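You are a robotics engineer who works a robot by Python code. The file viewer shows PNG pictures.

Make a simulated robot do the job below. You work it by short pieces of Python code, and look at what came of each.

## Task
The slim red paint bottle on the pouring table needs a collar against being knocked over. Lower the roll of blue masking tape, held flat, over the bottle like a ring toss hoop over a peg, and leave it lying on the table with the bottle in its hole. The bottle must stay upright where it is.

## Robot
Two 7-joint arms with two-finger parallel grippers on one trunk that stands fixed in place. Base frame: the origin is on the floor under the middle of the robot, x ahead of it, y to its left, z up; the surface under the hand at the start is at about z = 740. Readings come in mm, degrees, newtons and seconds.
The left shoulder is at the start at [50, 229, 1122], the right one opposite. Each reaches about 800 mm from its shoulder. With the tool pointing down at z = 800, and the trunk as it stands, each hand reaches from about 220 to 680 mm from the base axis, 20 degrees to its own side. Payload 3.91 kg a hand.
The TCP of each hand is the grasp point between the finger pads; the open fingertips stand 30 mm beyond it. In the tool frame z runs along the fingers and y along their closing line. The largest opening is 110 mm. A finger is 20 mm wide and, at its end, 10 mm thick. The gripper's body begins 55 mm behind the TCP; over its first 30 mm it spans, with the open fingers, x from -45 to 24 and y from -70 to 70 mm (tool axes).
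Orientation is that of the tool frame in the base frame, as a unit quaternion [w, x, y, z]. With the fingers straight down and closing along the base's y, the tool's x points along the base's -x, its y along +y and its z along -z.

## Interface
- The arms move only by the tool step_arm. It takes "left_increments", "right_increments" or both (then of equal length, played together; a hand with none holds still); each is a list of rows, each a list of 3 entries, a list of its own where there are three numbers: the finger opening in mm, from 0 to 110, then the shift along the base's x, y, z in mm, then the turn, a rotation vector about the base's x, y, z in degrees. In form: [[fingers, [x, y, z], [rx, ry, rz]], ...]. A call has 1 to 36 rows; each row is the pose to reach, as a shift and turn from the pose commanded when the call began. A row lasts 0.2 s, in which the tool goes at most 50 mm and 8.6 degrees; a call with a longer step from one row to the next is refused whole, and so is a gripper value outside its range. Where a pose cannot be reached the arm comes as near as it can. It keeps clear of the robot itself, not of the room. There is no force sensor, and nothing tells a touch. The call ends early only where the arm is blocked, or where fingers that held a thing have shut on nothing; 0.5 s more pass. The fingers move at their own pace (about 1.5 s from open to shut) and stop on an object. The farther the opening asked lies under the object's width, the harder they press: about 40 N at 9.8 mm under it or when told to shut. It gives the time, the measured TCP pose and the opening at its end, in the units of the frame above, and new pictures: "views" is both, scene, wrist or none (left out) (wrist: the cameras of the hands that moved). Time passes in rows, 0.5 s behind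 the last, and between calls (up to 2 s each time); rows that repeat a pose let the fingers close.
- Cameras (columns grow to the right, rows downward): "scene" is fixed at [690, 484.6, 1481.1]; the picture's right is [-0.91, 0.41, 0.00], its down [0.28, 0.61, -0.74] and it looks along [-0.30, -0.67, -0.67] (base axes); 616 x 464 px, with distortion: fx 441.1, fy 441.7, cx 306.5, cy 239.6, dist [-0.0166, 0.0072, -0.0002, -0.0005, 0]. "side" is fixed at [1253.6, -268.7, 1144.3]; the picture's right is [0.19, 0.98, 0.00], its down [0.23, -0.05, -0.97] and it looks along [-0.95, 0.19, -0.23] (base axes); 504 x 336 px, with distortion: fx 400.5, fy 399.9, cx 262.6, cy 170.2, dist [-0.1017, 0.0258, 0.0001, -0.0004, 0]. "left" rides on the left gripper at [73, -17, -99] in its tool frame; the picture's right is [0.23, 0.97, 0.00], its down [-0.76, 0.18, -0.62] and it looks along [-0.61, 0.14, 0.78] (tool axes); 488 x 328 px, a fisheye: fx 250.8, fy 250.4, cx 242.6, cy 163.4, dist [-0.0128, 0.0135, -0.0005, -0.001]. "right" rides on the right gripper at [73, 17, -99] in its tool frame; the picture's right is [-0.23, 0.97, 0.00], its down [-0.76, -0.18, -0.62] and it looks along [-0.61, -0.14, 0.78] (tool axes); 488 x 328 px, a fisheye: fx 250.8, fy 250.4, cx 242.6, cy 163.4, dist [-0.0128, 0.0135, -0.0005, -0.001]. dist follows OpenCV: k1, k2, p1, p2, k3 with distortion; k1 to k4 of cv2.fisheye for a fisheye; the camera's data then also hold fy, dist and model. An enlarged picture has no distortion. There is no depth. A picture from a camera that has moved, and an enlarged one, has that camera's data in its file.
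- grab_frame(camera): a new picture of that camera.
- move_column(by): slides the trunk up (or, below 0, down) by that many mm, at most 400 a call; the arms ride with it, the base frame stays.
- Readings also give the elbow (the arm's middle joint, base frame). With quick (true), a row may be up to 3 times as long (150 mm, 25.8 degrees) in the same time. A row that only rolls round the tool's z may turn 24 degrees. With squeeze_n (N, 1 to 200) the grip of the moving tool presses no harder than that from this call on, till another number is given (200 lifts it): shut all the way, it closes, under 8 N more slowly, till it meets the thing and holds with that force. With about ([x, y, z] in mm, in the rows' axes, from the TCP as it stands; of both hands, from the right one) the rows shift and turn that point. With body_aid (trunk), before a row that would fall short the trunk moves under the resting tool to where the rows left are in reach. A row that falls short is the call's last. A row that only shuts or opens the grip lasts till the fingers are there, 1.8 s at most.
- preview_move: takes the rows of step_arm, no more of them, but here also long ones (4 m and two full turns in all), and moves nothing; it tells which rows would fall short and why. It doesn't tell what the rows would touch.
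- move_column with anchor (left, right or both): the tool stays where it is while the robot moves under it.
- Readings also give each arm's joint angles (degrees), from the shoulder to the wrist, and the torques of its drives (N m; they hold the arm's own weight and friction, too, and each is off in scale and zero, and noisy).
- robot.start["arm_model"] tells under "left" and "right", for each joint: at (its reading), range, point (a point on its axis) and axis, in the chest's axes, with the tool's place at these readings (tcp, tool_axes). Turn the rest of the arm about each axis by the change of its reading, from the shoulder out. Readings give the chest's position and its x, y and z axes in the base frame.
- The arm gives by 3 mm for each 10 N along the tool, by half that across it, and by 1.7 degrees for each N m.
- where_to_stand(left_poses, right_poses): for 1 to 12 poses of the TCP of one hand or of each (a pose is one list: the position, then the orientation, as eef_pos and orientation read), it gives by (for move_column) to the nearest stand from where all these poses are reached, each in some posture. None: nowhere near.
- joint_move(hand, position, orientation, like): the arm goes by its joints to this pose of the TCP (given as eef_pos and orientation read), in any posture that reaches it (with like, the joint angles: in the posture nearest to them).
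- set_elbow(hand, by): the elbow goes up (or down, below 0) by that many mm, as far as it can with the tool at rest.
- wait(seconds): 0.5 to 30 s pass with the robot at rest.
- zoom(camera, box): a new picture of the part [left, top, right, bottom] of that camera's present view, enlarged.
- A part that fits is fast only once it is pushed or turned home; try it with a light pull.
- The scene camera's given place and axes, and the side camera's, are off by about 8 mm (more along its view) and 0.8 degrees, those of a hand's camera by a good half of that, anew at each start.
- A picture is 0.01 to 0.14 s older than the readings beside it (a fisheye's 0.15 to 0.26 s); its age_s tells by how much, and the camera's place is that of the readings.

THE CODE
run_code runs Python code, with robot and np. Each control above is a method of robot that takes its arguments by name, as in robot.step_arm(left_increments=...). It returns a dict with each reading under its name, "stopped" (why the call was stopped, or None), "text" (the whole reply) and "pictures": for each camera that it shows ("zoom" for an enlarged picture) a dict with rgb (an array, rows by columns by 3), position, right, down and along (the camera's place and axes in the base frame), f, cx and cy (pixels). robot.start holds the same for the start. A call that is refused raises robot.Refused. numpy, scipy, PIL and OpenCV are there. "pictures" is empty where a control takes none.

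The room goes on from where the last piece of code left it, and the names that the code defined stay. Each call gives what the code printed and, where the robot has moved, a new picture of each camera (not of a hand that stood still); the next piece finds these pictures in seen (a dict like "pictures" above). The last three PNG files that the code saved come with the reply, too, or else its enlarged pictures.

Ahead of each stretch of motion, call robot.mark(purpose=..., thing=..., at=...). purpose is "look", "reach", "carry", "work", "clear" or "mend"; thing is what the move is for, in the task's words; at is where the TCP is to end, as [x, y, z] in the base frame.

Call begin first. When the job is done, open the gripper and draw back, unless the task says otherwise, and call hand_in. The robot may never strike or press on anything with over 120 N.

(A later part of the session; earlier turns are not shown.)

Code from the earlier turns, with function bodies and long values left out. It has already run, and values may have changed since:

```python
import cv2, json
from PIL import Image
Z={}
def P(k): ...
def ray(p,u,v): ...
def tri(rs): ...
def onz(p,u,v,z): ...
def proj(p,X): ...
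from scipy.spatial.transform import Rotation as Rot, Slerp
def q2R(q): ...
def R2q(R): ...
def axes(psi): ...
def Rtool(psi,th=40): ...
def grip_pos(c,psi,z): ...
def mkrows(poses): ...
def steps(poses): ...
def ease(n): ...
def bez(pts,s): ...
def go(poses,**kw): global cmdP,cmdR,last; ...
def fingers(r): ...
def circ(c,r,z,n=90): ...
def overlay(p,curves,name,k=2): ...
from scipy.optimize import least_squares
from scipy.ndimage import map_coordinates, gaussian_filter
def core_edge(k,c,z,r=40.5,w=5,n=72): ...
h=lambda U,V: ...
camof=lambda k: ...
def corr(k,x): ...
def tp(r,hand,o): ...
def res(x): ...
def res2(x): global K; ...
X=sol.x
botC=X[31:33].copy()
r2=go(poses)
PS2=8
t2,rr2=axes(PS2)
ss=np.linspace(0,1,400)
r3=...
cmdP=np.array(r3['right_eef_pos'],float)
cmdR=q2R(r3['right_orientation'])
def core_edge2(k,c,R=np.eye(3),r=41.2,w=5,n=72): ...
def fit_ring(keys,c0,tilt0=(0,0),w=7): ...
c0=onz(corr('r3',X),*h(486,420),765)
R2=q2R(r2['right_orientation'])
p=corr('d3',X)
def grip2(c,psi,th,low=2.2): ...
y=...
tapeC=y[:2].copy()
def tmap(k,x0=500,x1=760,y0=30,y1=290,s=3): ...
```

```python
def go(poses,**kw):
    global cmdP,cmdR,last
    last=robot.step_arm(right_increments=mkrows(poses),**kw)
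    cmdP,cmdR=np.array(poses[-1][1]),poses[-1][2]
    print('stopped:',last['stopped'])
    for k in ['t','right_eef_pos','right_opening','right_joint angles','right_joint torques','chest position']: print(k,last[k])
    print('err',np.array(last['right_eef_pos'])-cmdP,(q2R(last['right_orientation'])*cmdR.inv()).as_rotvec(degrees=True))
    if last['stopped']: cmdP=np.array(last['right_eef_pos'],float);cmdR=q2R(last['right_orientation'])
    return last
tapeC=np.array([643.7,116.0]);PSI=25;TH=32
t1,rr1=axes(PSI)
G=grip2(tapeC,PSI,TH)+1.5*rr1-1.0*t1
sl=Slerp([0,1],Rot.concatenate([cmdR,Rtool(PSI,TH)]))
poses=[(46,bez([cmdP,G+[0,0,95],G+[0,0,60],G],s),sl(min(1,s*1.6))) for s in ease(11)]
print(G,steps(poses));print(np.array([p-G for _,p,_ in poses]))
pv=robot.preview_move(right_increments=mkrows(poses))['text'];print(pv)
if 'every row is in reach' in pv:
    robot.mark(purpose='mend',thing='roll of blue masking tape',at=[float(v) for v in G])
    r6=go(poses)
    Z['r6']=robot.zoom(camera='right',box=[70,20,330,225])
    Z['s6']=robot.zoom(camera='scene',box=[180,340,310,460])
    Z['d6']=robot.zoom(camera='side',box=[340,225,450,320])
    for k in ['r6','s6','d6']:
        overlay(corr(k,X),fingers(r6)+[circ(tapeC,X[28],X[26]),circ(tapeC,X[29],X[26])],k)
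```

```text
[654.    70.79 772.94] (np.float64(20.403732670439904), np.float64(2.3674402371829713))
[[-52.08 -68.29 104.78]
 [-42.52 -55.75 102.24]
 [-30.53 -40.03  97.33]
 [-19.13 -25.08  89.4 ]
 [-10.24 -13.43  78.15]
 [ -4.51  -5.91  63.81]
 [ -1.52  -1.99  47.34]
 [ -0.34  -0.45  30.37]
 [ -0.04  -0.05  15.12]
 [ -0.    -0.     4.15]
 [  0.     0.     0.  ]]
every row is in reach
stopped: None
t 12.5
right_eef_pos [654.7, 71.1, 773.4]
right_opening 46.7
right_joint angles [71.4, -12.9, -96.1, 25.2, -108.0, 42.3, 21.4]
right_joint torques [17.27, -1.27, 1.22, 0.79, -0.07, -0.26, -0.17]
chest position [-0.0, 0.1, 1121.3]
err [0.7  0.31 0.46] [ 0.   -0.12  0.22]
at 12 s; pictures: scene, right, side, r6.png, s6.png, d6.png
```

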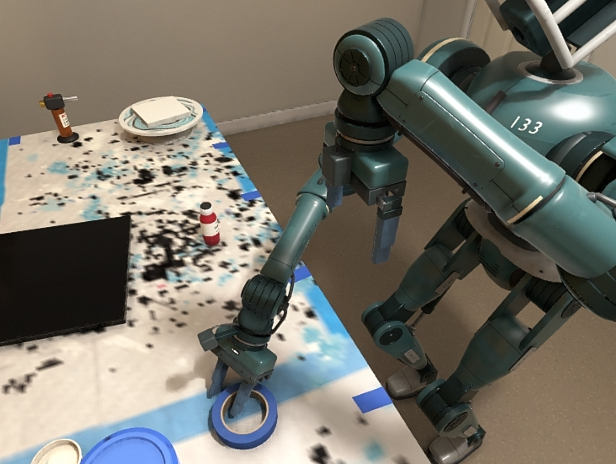

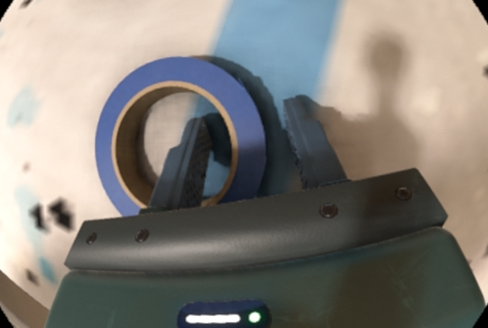

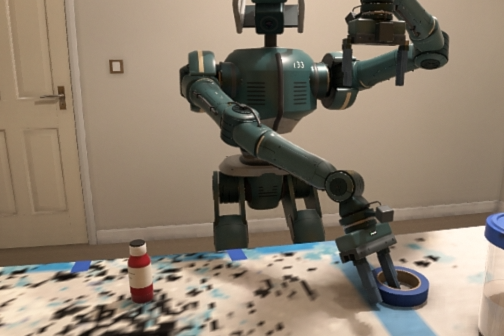

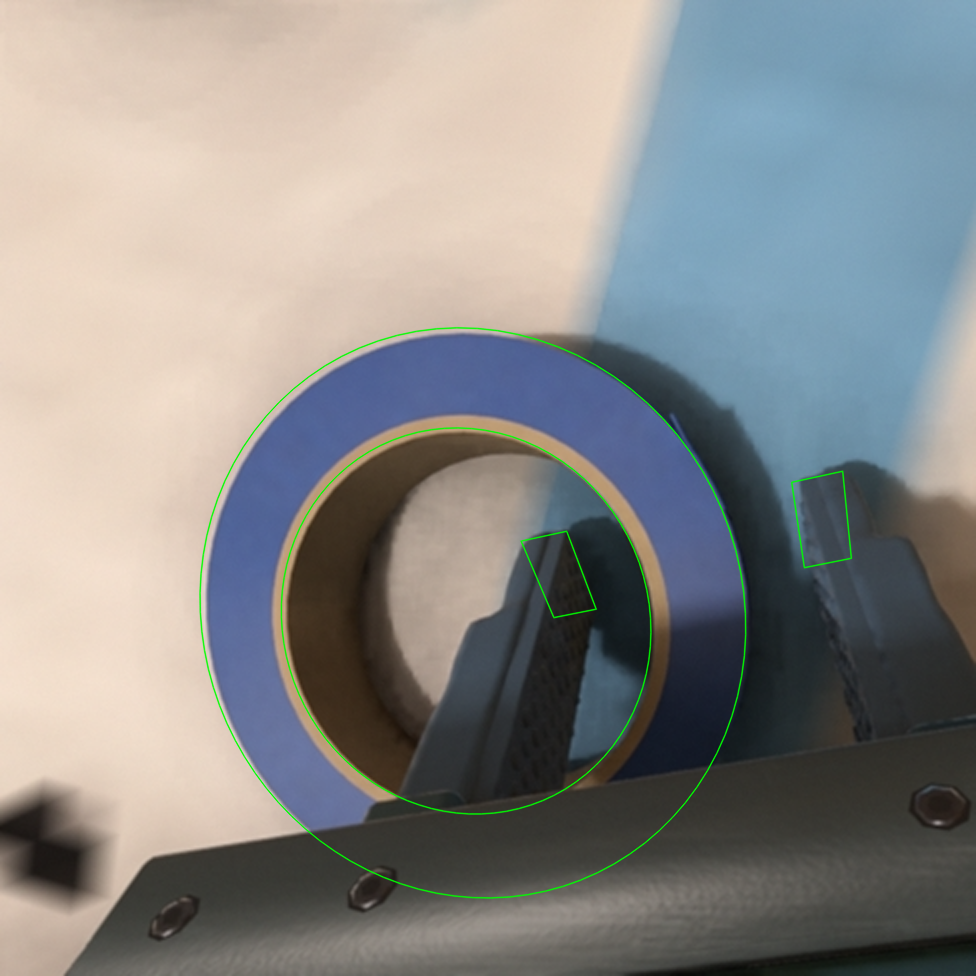

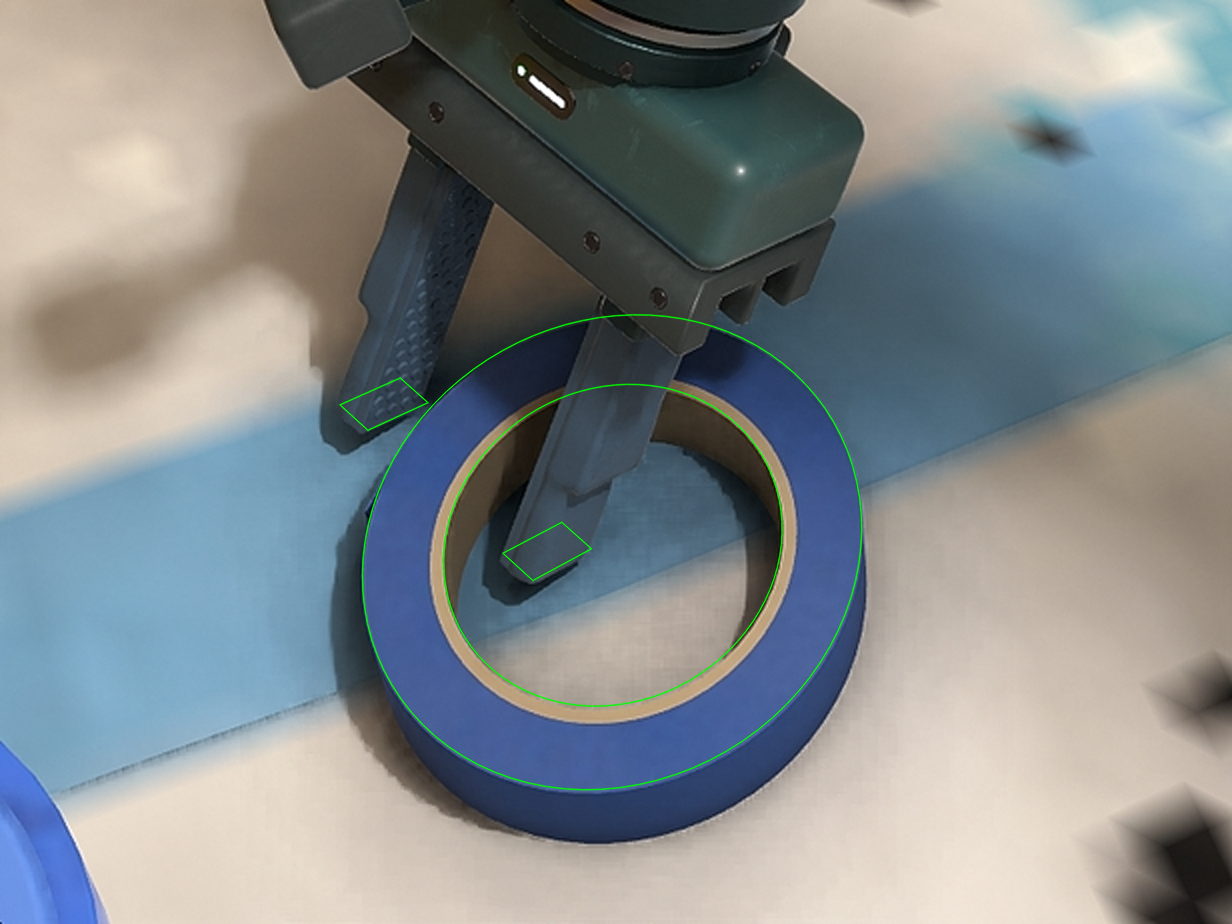

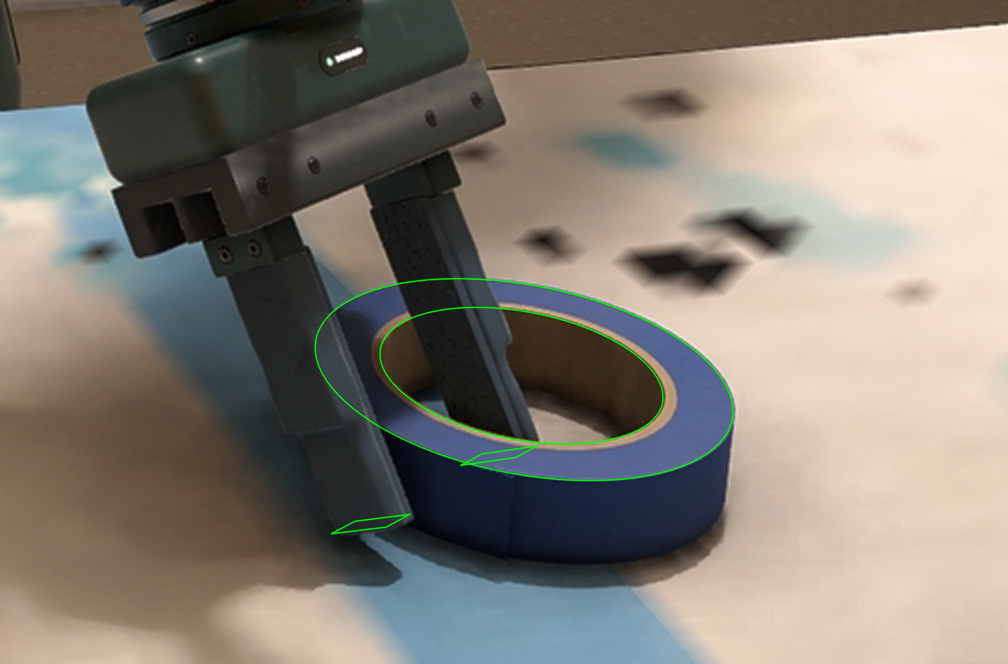

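```python
robot.mark(purpose='mend',thing='roll of blue masking tape',at=[float(v) for v in G+[0,0,12]])
poses=[(0,G,cmdR)]+[(0,G+np.array([0,0,12])*s,cmdR) for s in ease(4)]
r7=go(poses,squeeze_n=16)
Z['r7']=robot.zoom(camera='right',box=[70,20,330,225])
Z['s7']=robot.zoom(camera='scene',box=[180,340,310,460])
Z['d7']=robot.zoom(camera='side',box=[340,225,450,320])
for ks in (['r7'],['s7','d7']):
    try: y=fit_ring(ks,np.r_[tapeC,777])
    except Exception as e: print(e)
for k in ['r7','s7','d7']:
    overlay(corr(k,X),fingers(r7)+[circ(tapeC,X[28],777),circ(tapeC,X[29],777)],k)
```

```text
stopped: None
t 15.4
right_eef_pos [654.7, 70.8, 785.2]
right_opening 20.2
right_joint angles [73.0, -10.9, -96.5, 29.5, -108.7, 43.9, 24.0]
right_joint torques [18.22, -0.66, 1.74, 0.85, -0.13, -0.33, -0.14]
chest position [0.1, 0.1, 1121.3]
err [0.7  0.01 0.26] [-0.02 -0.01  0.23]
['r7'] {'r7': 47} [645.34 114.33 778.06  -0.17   0.27] rms 0.09
['s7', 'd7'] {'s7': 58, 'd7': 48} [645.26 116.56 777.08   0.21   0.24] rms 0.12
at 15 s; pictures: scene, right, side, r7.png, s7.png, d7.png
```

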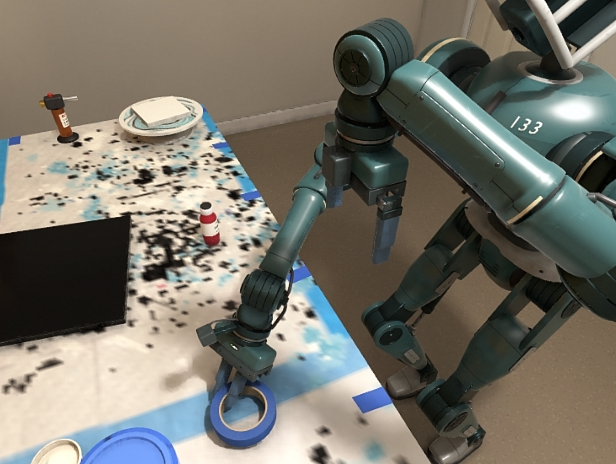

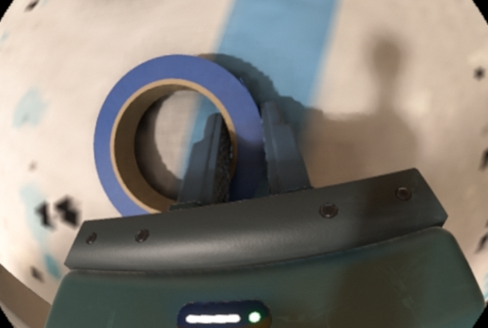

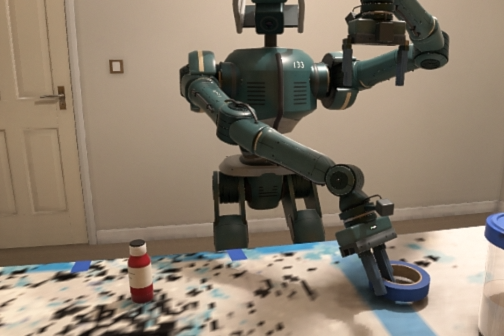

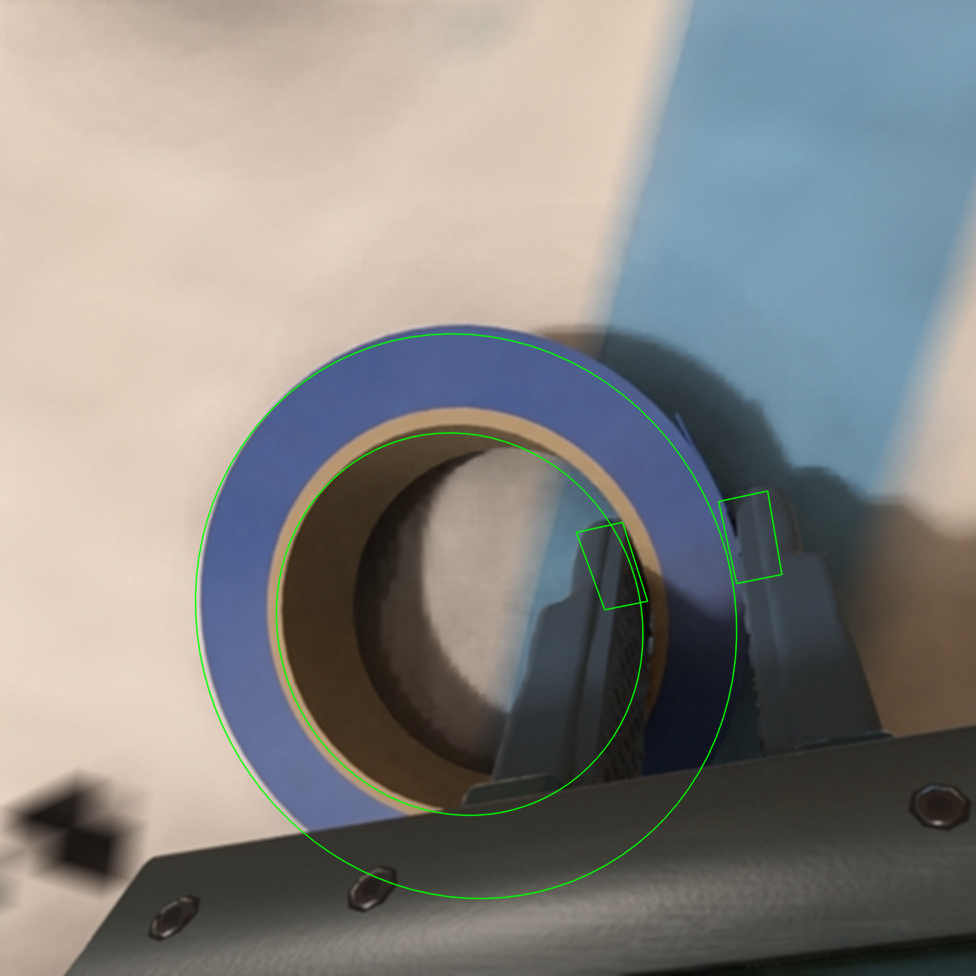

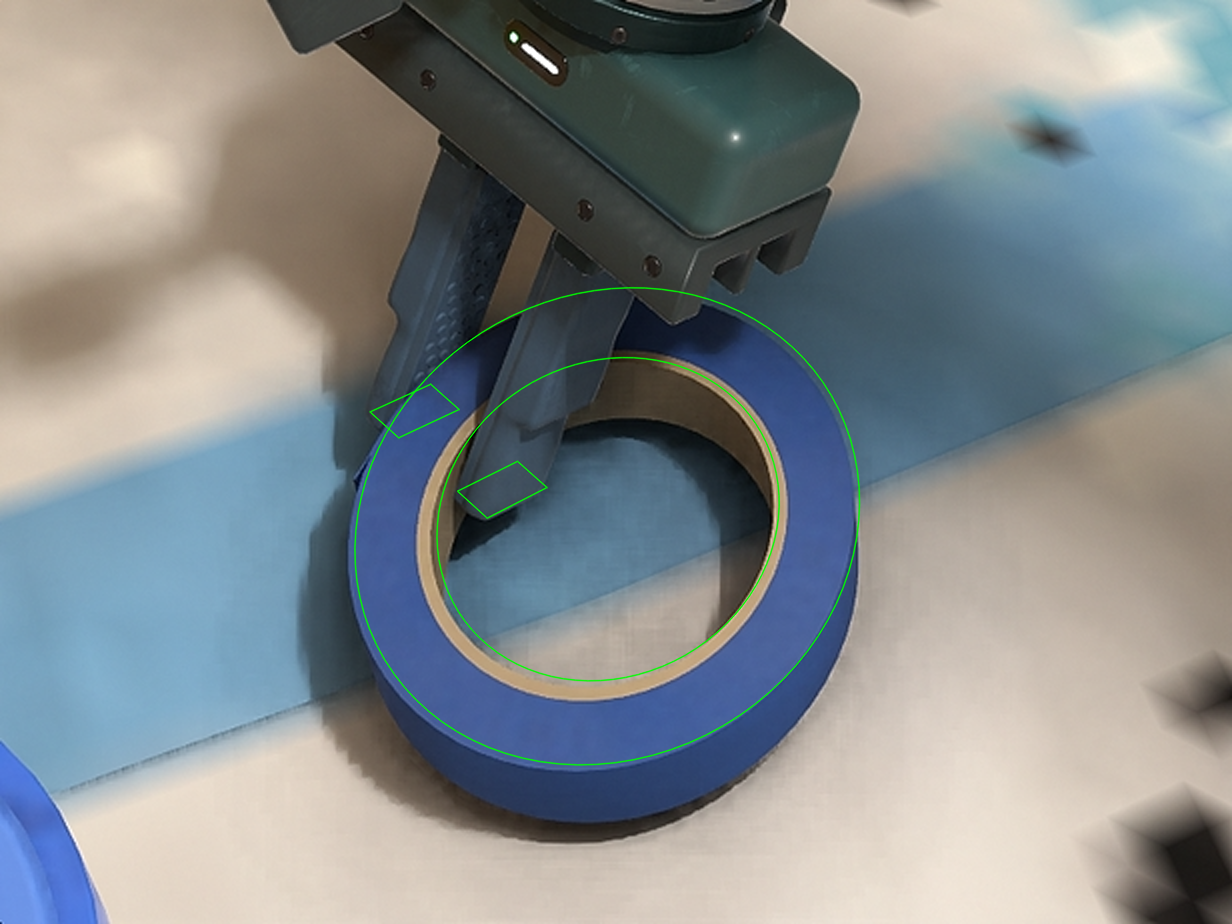

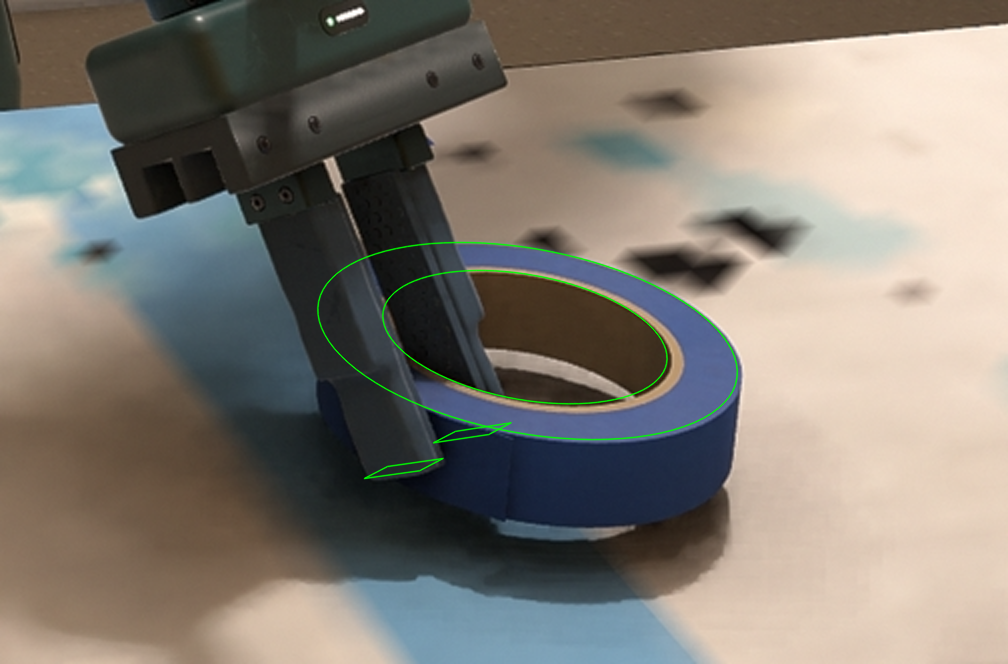

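```python
Z['r8']=robot.zoom(camera='right',box=[70,20,330,225])
Z['s8']=robot.zoom(camera='scene',box=[180,340,310,460])
Z['d8']=robot.zoom(camera='side',box=[340,225,450,320])
for ks in (['r8'],['s8','d8']):
    y=fit_ring(ks,np.r_[645.3,116,777]);d=y[:3]-r7['right_eef_pos'];print('t,r,z',d@t1,d@rr1,d[2])
print({k:v for k,v in Z['r8'].items() if k!='pictures'})
Image.fromarray(np.hstack([P('r7')['rgb'],P('r8')['rgb']])).save('cmp.png')
```

```text
['r8'] {'r8': 47} [645.35 114.35 778.05  -0.2    0.29] rms 0.08
t,r,z 9.928593537161065 -43.420635053570976 -7.154491627268726
['s8', 'd8'] {'s8': 58, 'd8': 48} [645.26 116.56 777.08   0.2    0.24] rms 0.12
t,r,z 10.780677657727926 -45.46104131424176 -8.12493225600656
{'stopped': None, 'text': '1.41 times; it has an f, cx and cy of its own', '1.41 times; it has an f, cx and cy of its own': ''}
at 15 s; pictures: cmp.png
```

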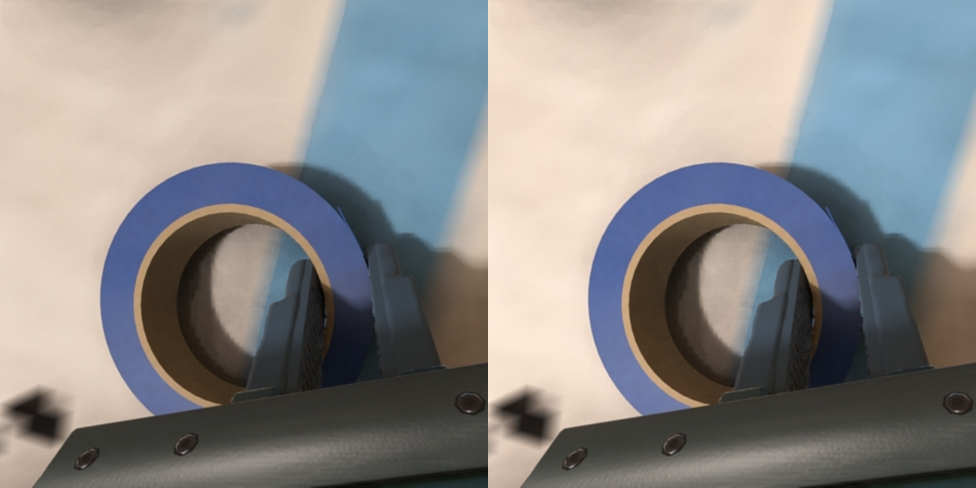

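```python
botC=np.array([570.5,-362.9])
H=np.r_[botC,0]+53.5*rr2-15.8*t2;H[2]=912
sl=Slerp([0,1],Rot.concatenate([cmdR,Rtool(PS2,TH)]))
pts=[cmdP,cmdP+[-10,-30,45],np.array([600,-130,830]),np.array([580,-150,935]),H+[3,170,3],H]
cv=np.array([bez(pts,s) for s in ss]);al=np.r_[0,np.cumsum(np.linalg.norm(np.diff(cv,axis=0),axis=1))];al/=al[-1]
poses=[(0,bez(pts,np.interp(s,al,ss)),sl(s)) for s in ease(28)]
print(steps(poses));A=np.array([p for _,p,_ in poses]);print(A)
ok=A[A[:,1]<-265,2].min()>900
pv=robot.preview_move(right_increments=mkrows(poses))['text'];print(pv,ok)
if 'every row is in reach' in pv and ok:
    robot.mark(purpose='carry',thing='roll of blue masking tape',at=[float(H[0]),float(H[1]),773.])
    r9=go(poses)
    Z['r9']=robot.zoom(camera='right',box=[70,20,330,225])
    Z['s9']=robot.zoom(camera='scene',box=[150,145,270,255])
    Z['d9']=robot.zoom(camera='side',box=[70,175,200,310])
    c0=np.array(r9['right_eef_pos'])+10.8*t2-45.5*rr2+[0,0,-8]
    for ks in (['r9'],['s9','d9']):
        try:
            y=fit_ring(ks,c0);d=y[:3]-r9['right_eef_pos'];print('t,r,z',d@t2,d@rr2,d[2])
        except Exception as e: print(e)
    for k in ['r9','s9','d9']:
        overlay(corr(k,X),fingers(r9)+[circ(botC,14,X[33]),circ(botC,21,740),circ(c0,38,c0[2])],k)
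```

```text
(np.float64(28.107319686944333), np.float64(0.9091654518950438))
[[ 653.63   69.67  786.5 ]
 [ 652.45   65.89  790.6 ]
 [ 650.35   58.89  796.09]
 [ 647.36   48.6   802.13]
 [ 643.54   35.34  808.44]
 [ 638.97   19.49  815.04]
 [ 633.75    1.45  822.1 ]
 [ 627.96  -18.42  829.78]
 [ 621.69  -39.77  838.23]
 [ 615.07  -62.28  847.52]
 [ 608.25  -85.7   857.58]
 [ 601.39 -109.84  868.19]
 [ 594.69 -134.64  878.88]
 [ 588.39 -160.08  889.03]
 [ 582.72 -186.15  897.87]
 [ 577.84 -212.64  904.81]
 [ 573.86 -239.15  909.6 ]
 [ 570.71 -265.19  912.46]
 [ 568.3  -290.27  913.83]
 [ 566.49 -314.    914.21]
 [ 565.14 -336.03  914.03]
 [ 564.16 -356.07  913.6 ]
 [ 563.46 -373.81  913.11]
 [ 562.97 -388.98  912.68]
 [ 562.65 -401.28  912.36]
 [ 562.45 -410.42  912.15]
 [ 562.33 -416.12  912.04]
 [ 562.3  -418.08  912.  ]]
every row is in reach True
stopped: None
t 21.2
right_eef_pos [562.4, -417.0, 912.7]
right_opening 20.1
right_joint angles [89.2, 69.5, -97.4, 89.2, -98.2, 50.8, 15.1]
right_joint torques [11.99, 1.55, 5.89, -0.08, 0.0, -0.41, -0.18]
chest position [0.8, -0.5, 1121.4]
err [0.1  1.08 0.7 ] [0.08 0.11 0.02]
['r9'] {'r9': 44} [ 565.91 -371.67  904.76    0.15    0.63] rms 0.05
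t,r,z 9.77991834935368 -44.3989030624339 -7.938471168940737
['s9', 'd9'] {'s9': 62, 'd9': 58} [ 565.41 -370.17  904.74    0.16    0.61] rms 0.2
t,r,z 9.502693427829676 -45.95581284049515 -7.958292066331637
at 21 s; pictures: scene, right, side, r9.png, s9.png, d9.png
```

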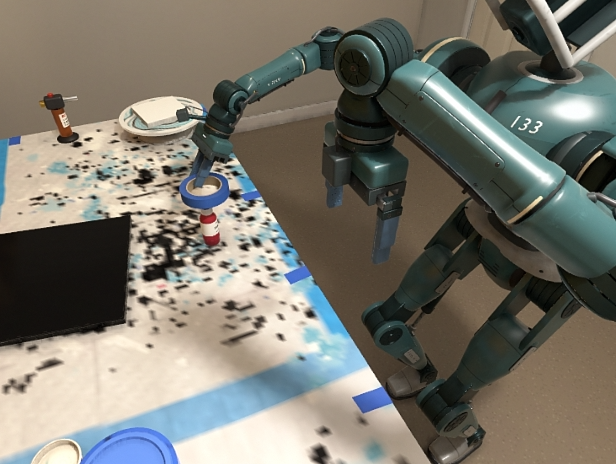

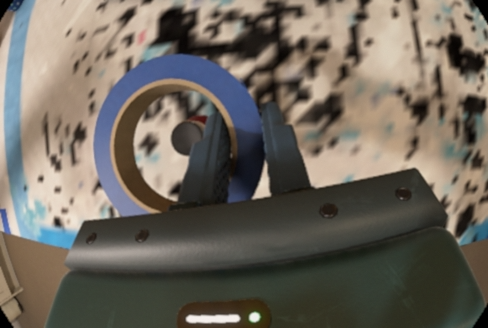

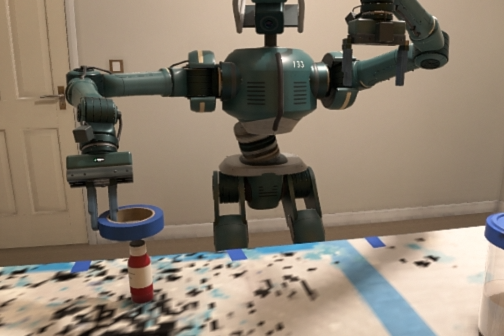

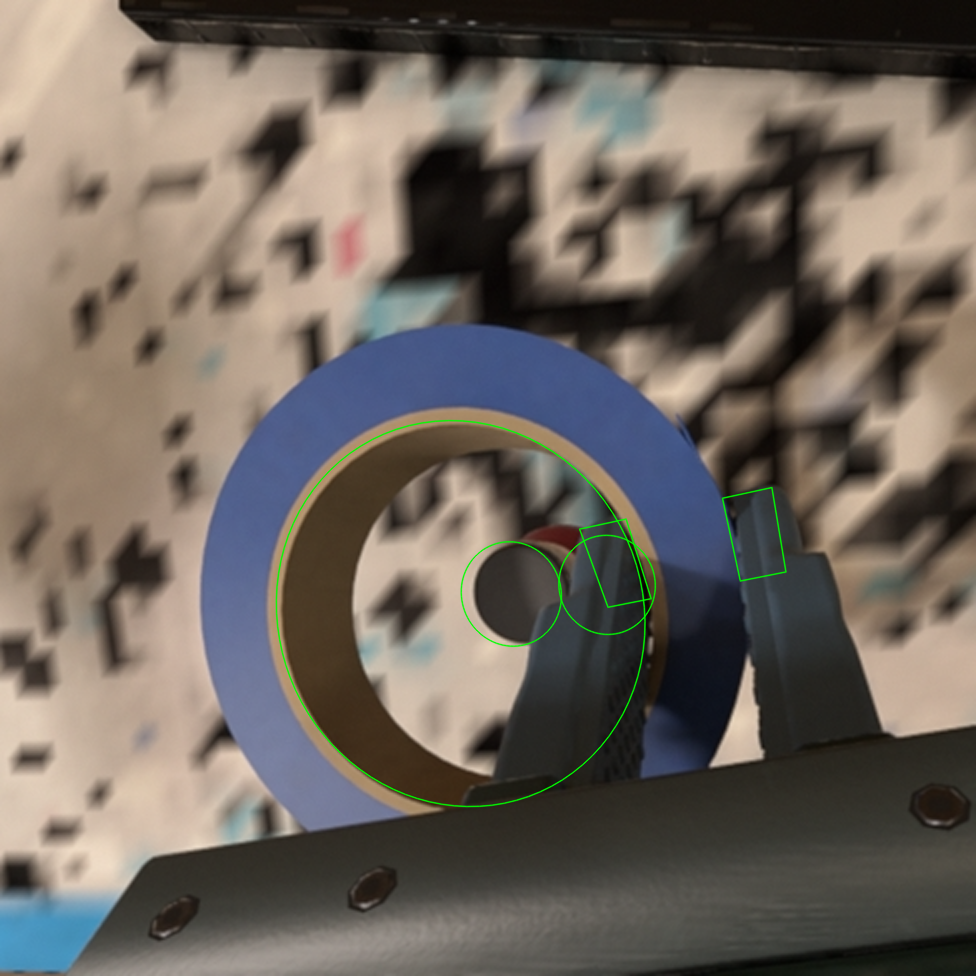

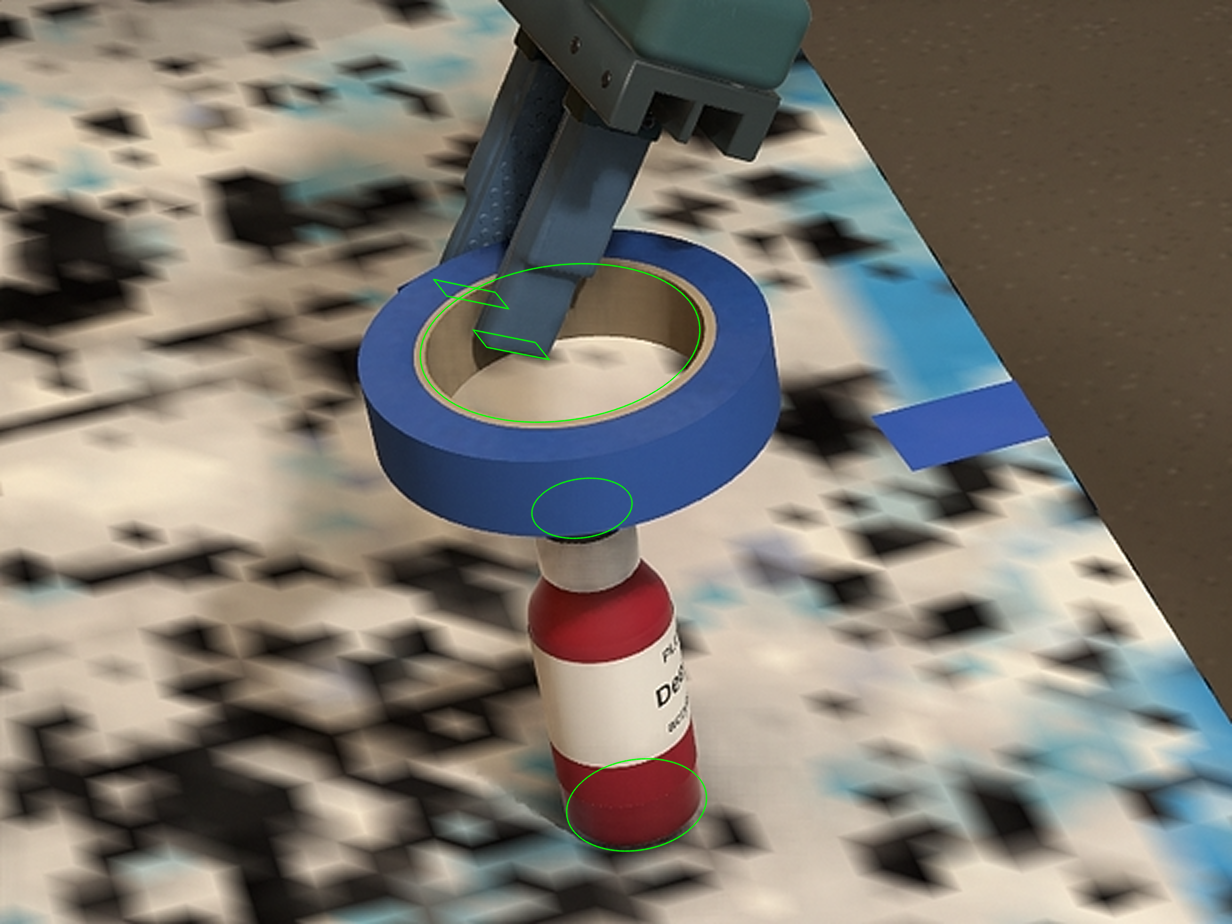

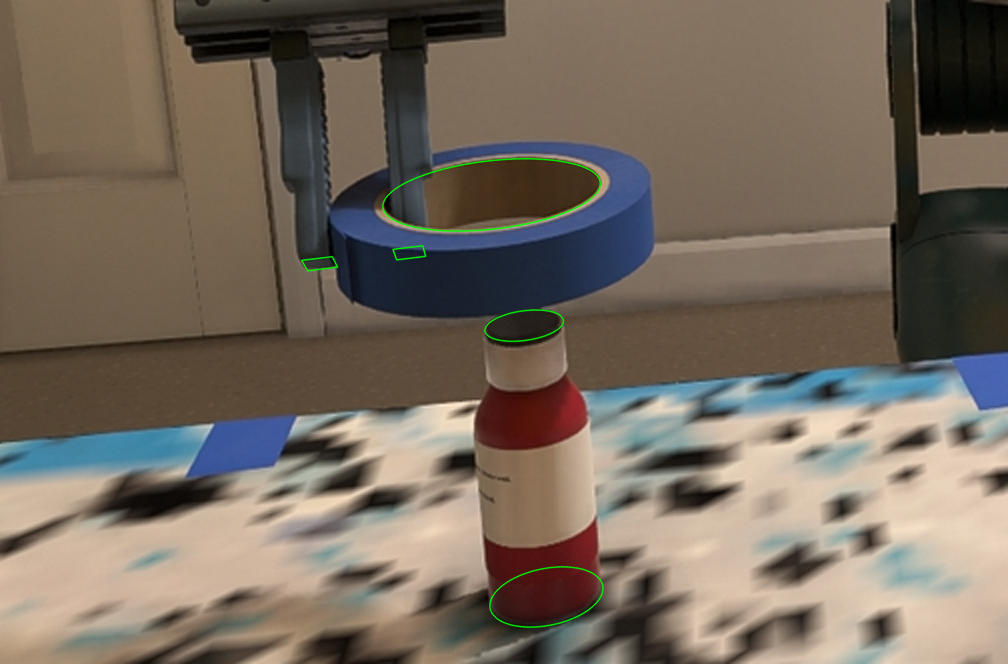

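```python
H2=H+np.array([0,-1.3,0]);H2[2]=822
robot.mark(purpose='carry',thing='roll of blue masking tape',at=[float(H2[0]),float(H2[1]),773.])
poses=[(0,bez([cmdP,H2+[0,0,60],H2+[0,0,30],H2],s),cmdR) for s in ease(12)]
r10=go(poses)
Z['r10']=robot.zoom(camera='right',box=[40,20,330,225])
Z['s10']=robot.zoom(camera='scene',box=[160,165,270,265])
Z['d10']=robot.zoom(camera='side',box=[70,195,200,315])
c0=np.array(r10['right_eef_pos'])+10*t2-45.5*rr2+[0,0,-8]
for ks in (['r10'],['s10','d10']):
    try:
        y=fit_ring(ks,c0);d=y[:3]-r10['right_eef_pos'];print('t,r,z',d@t2,d@rr2,d[2])
    except Exception as e: print(e)
for k in ['r10','s10','d10']:
    overlay(corr(k,X),[circ(botC,14,X[33]),circ(botC,21,740),circ(c0,38,c0[2])],k)
```

```text
stopped: None
t 24.0
right_eef_pos [562.8, -417.8, 822.3]
right_opening 20.1
right_joint angles [81.8, 65.8, -103.5, 84.1, -100.8, 37.8, 16.8]
right_joint torques [12.15, 1.98, 5.69, -0.4, 0.09, -0.49, -0.21]
chest position [0.9, 0.4, 1118.6]
err [0.5  1.58 0.3 ] [-0.03  0.11 -0.01]
['r10'] {'r10': 35} [ 565.74 -372.88  815.5     0.12    0.56] rms 0.18
t,r,z 9.160566608512614 -44.077344583856835 -6.799322225919354
['s10', 'd10'] {'s10': 62, 'd10': 51} [ 566.04 -371.73  814.85    0.09    0.55] rms 0.22
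t,r,z 9.623484978546017 -45.16982426241697 -7.454106816028684
at 24 s; pictures: scene, right, side, r10.png, s10.png, d10.png
```

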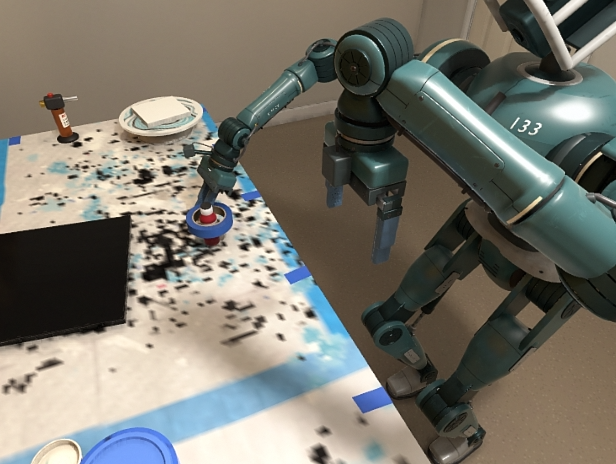

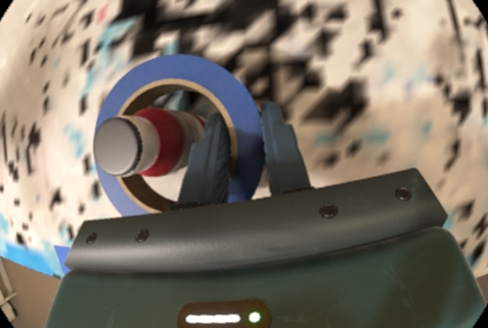

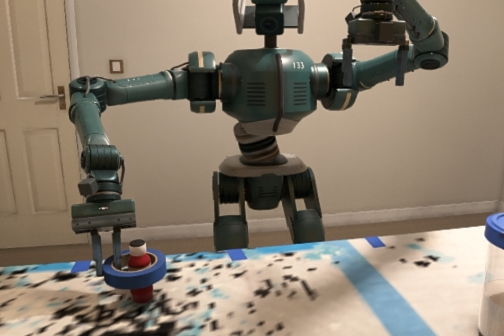

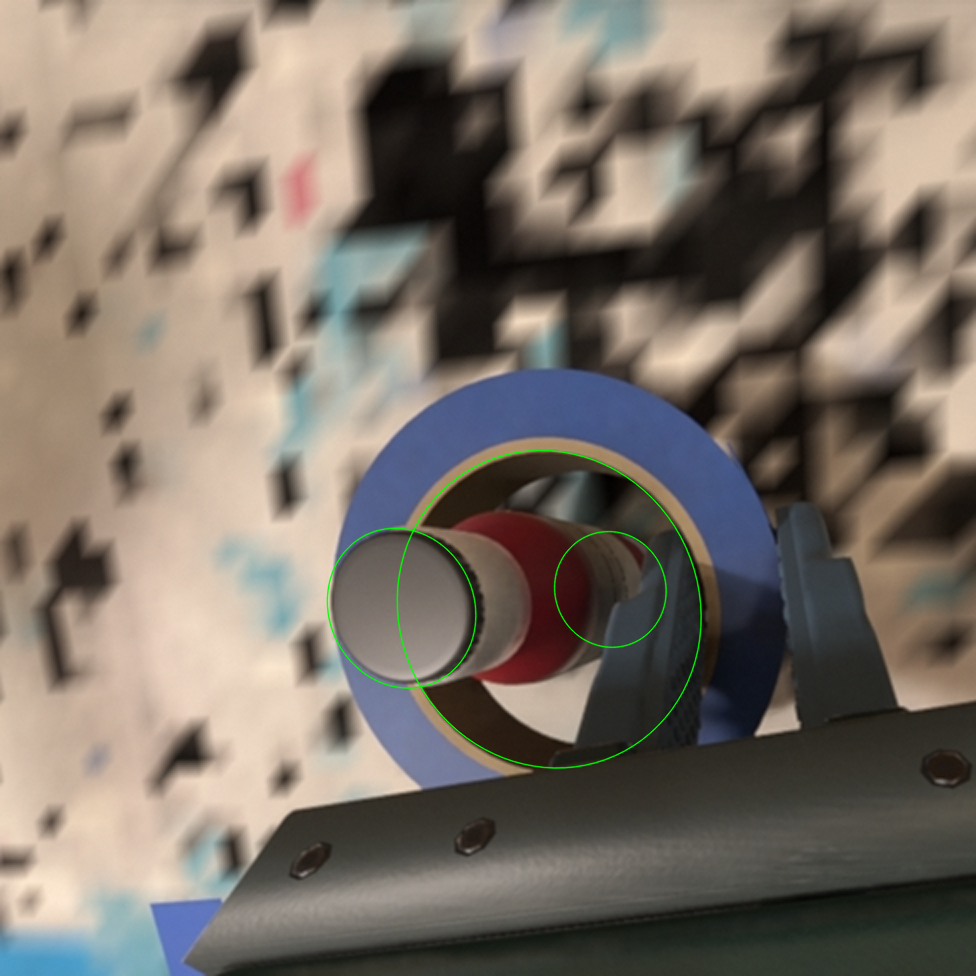

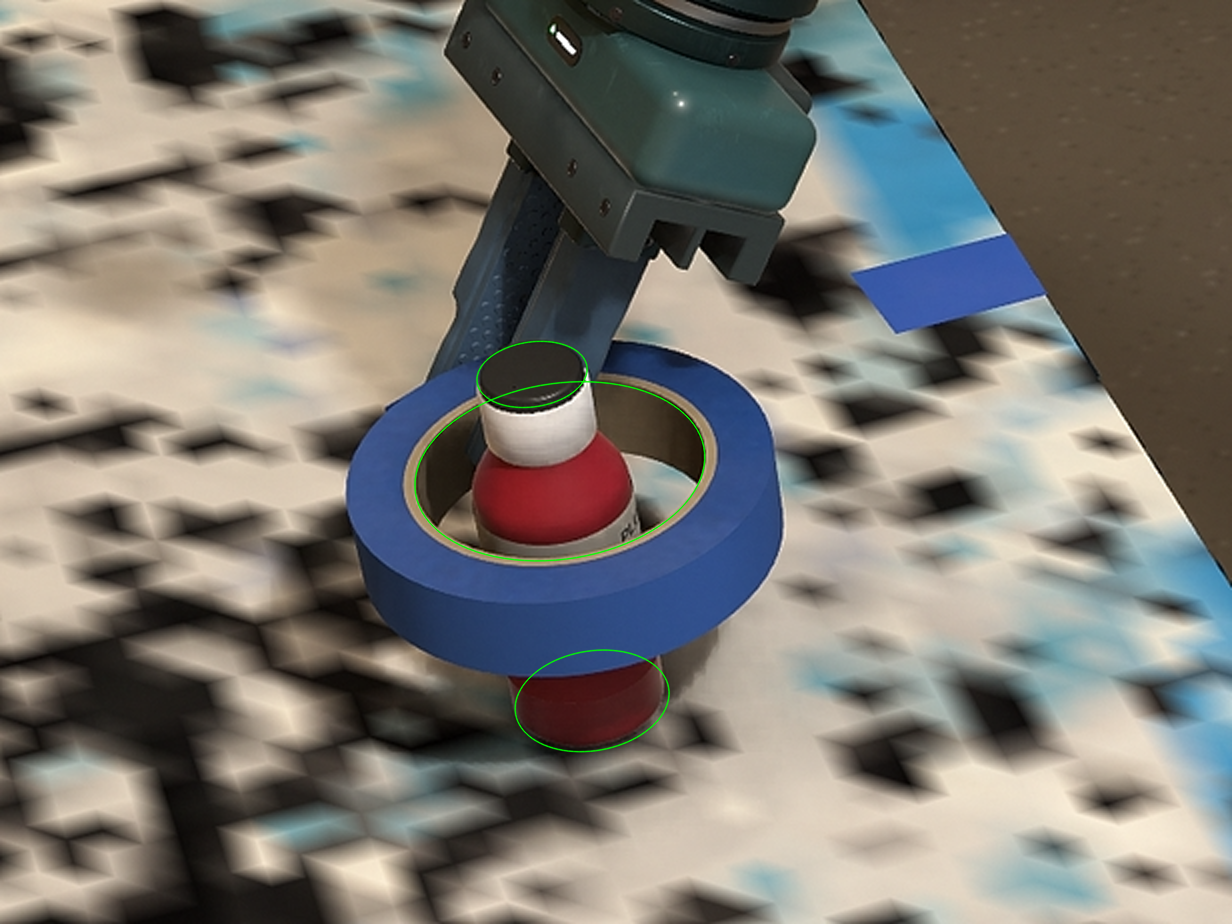

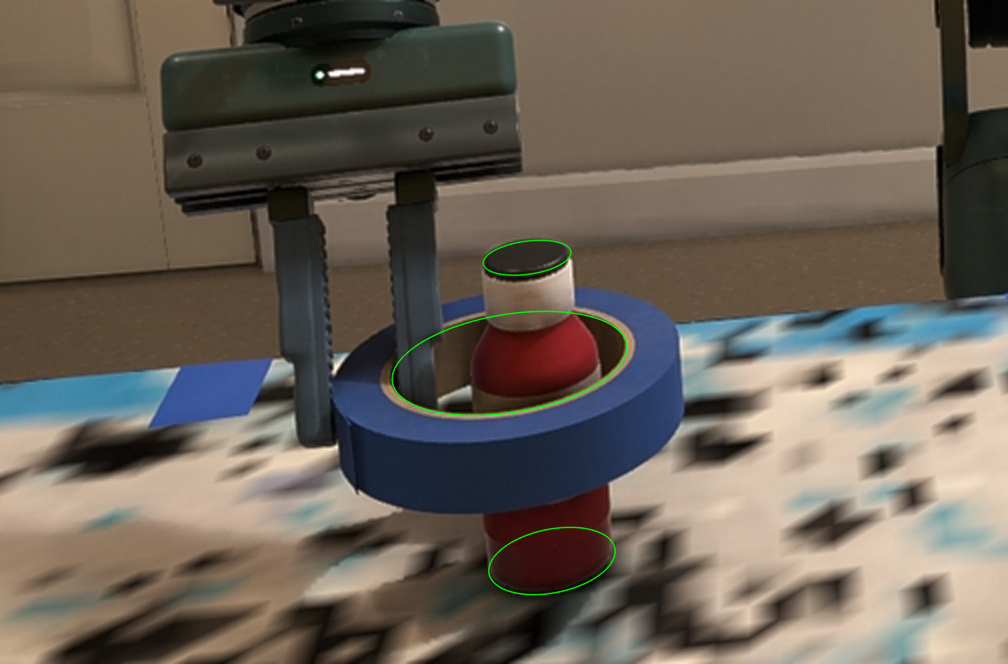

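```python
H3=H2+np.array([-.4,0,0]);H3[2]=772.2
robot.mark(purpose='carry',thing='roll of blue masking tape',at=[float(v) for v in H3])
poses=[(0,cmdP+(H3-cmdP)*s,cmdR) for s in ease(9)]
r11=go(poses)
Z['r11']=robot.zoom(camera='right',box=[10,20,330,240])
Z['s11']=robot.zoom(camera='scene',box=[160,165,270,265])
Z['d11']=robot.zoom(camera='side',box=[70,205,200,325])
c0=np.array(r11['right_eef_pos'])+10*t2-45.5*rr2+[0,0,-8]
for ks in (['s11','d11'],):
    try:
        y=fit_ring(ks,c0);d=y[:3]-r11['right_eef_pos'];print('t,r,z',d@t2,d@rr2,d[2])
    except Exception as e: print(e)
for k in ['r11','s11','d11']:
    overlay(corr(k,X),[circ(botC,14,X[33])],k)
```

```text
stopped: None
t 26.3
right_eef_pos [562.0, -420.3, 773.3]
right_opening 20.1
right_joint angles [75.6, 62.4, -104.1, 78.8, -101.4, 31.2, 16.5]
right_joint torques [12.41, 3.87, 4.89, 0.16, 0.06, -0.36, -0.22]
chest position [0.8, 0.5, 1118.7]
err [ 0.1  -0.92  1.1 ] [0.08 0.11 0.02]
['s11', 'd11'] {'s11': 54, 'd11': 37} [ 566.25 -372.91  764.73    0.14    0.36] rms 0.23
t,r,z 10.801238009539485 -46.341770008187396 -8.568769457834264
at 26 s; pictures: scene, right, side, r11.png, s11.png, d11.png
```

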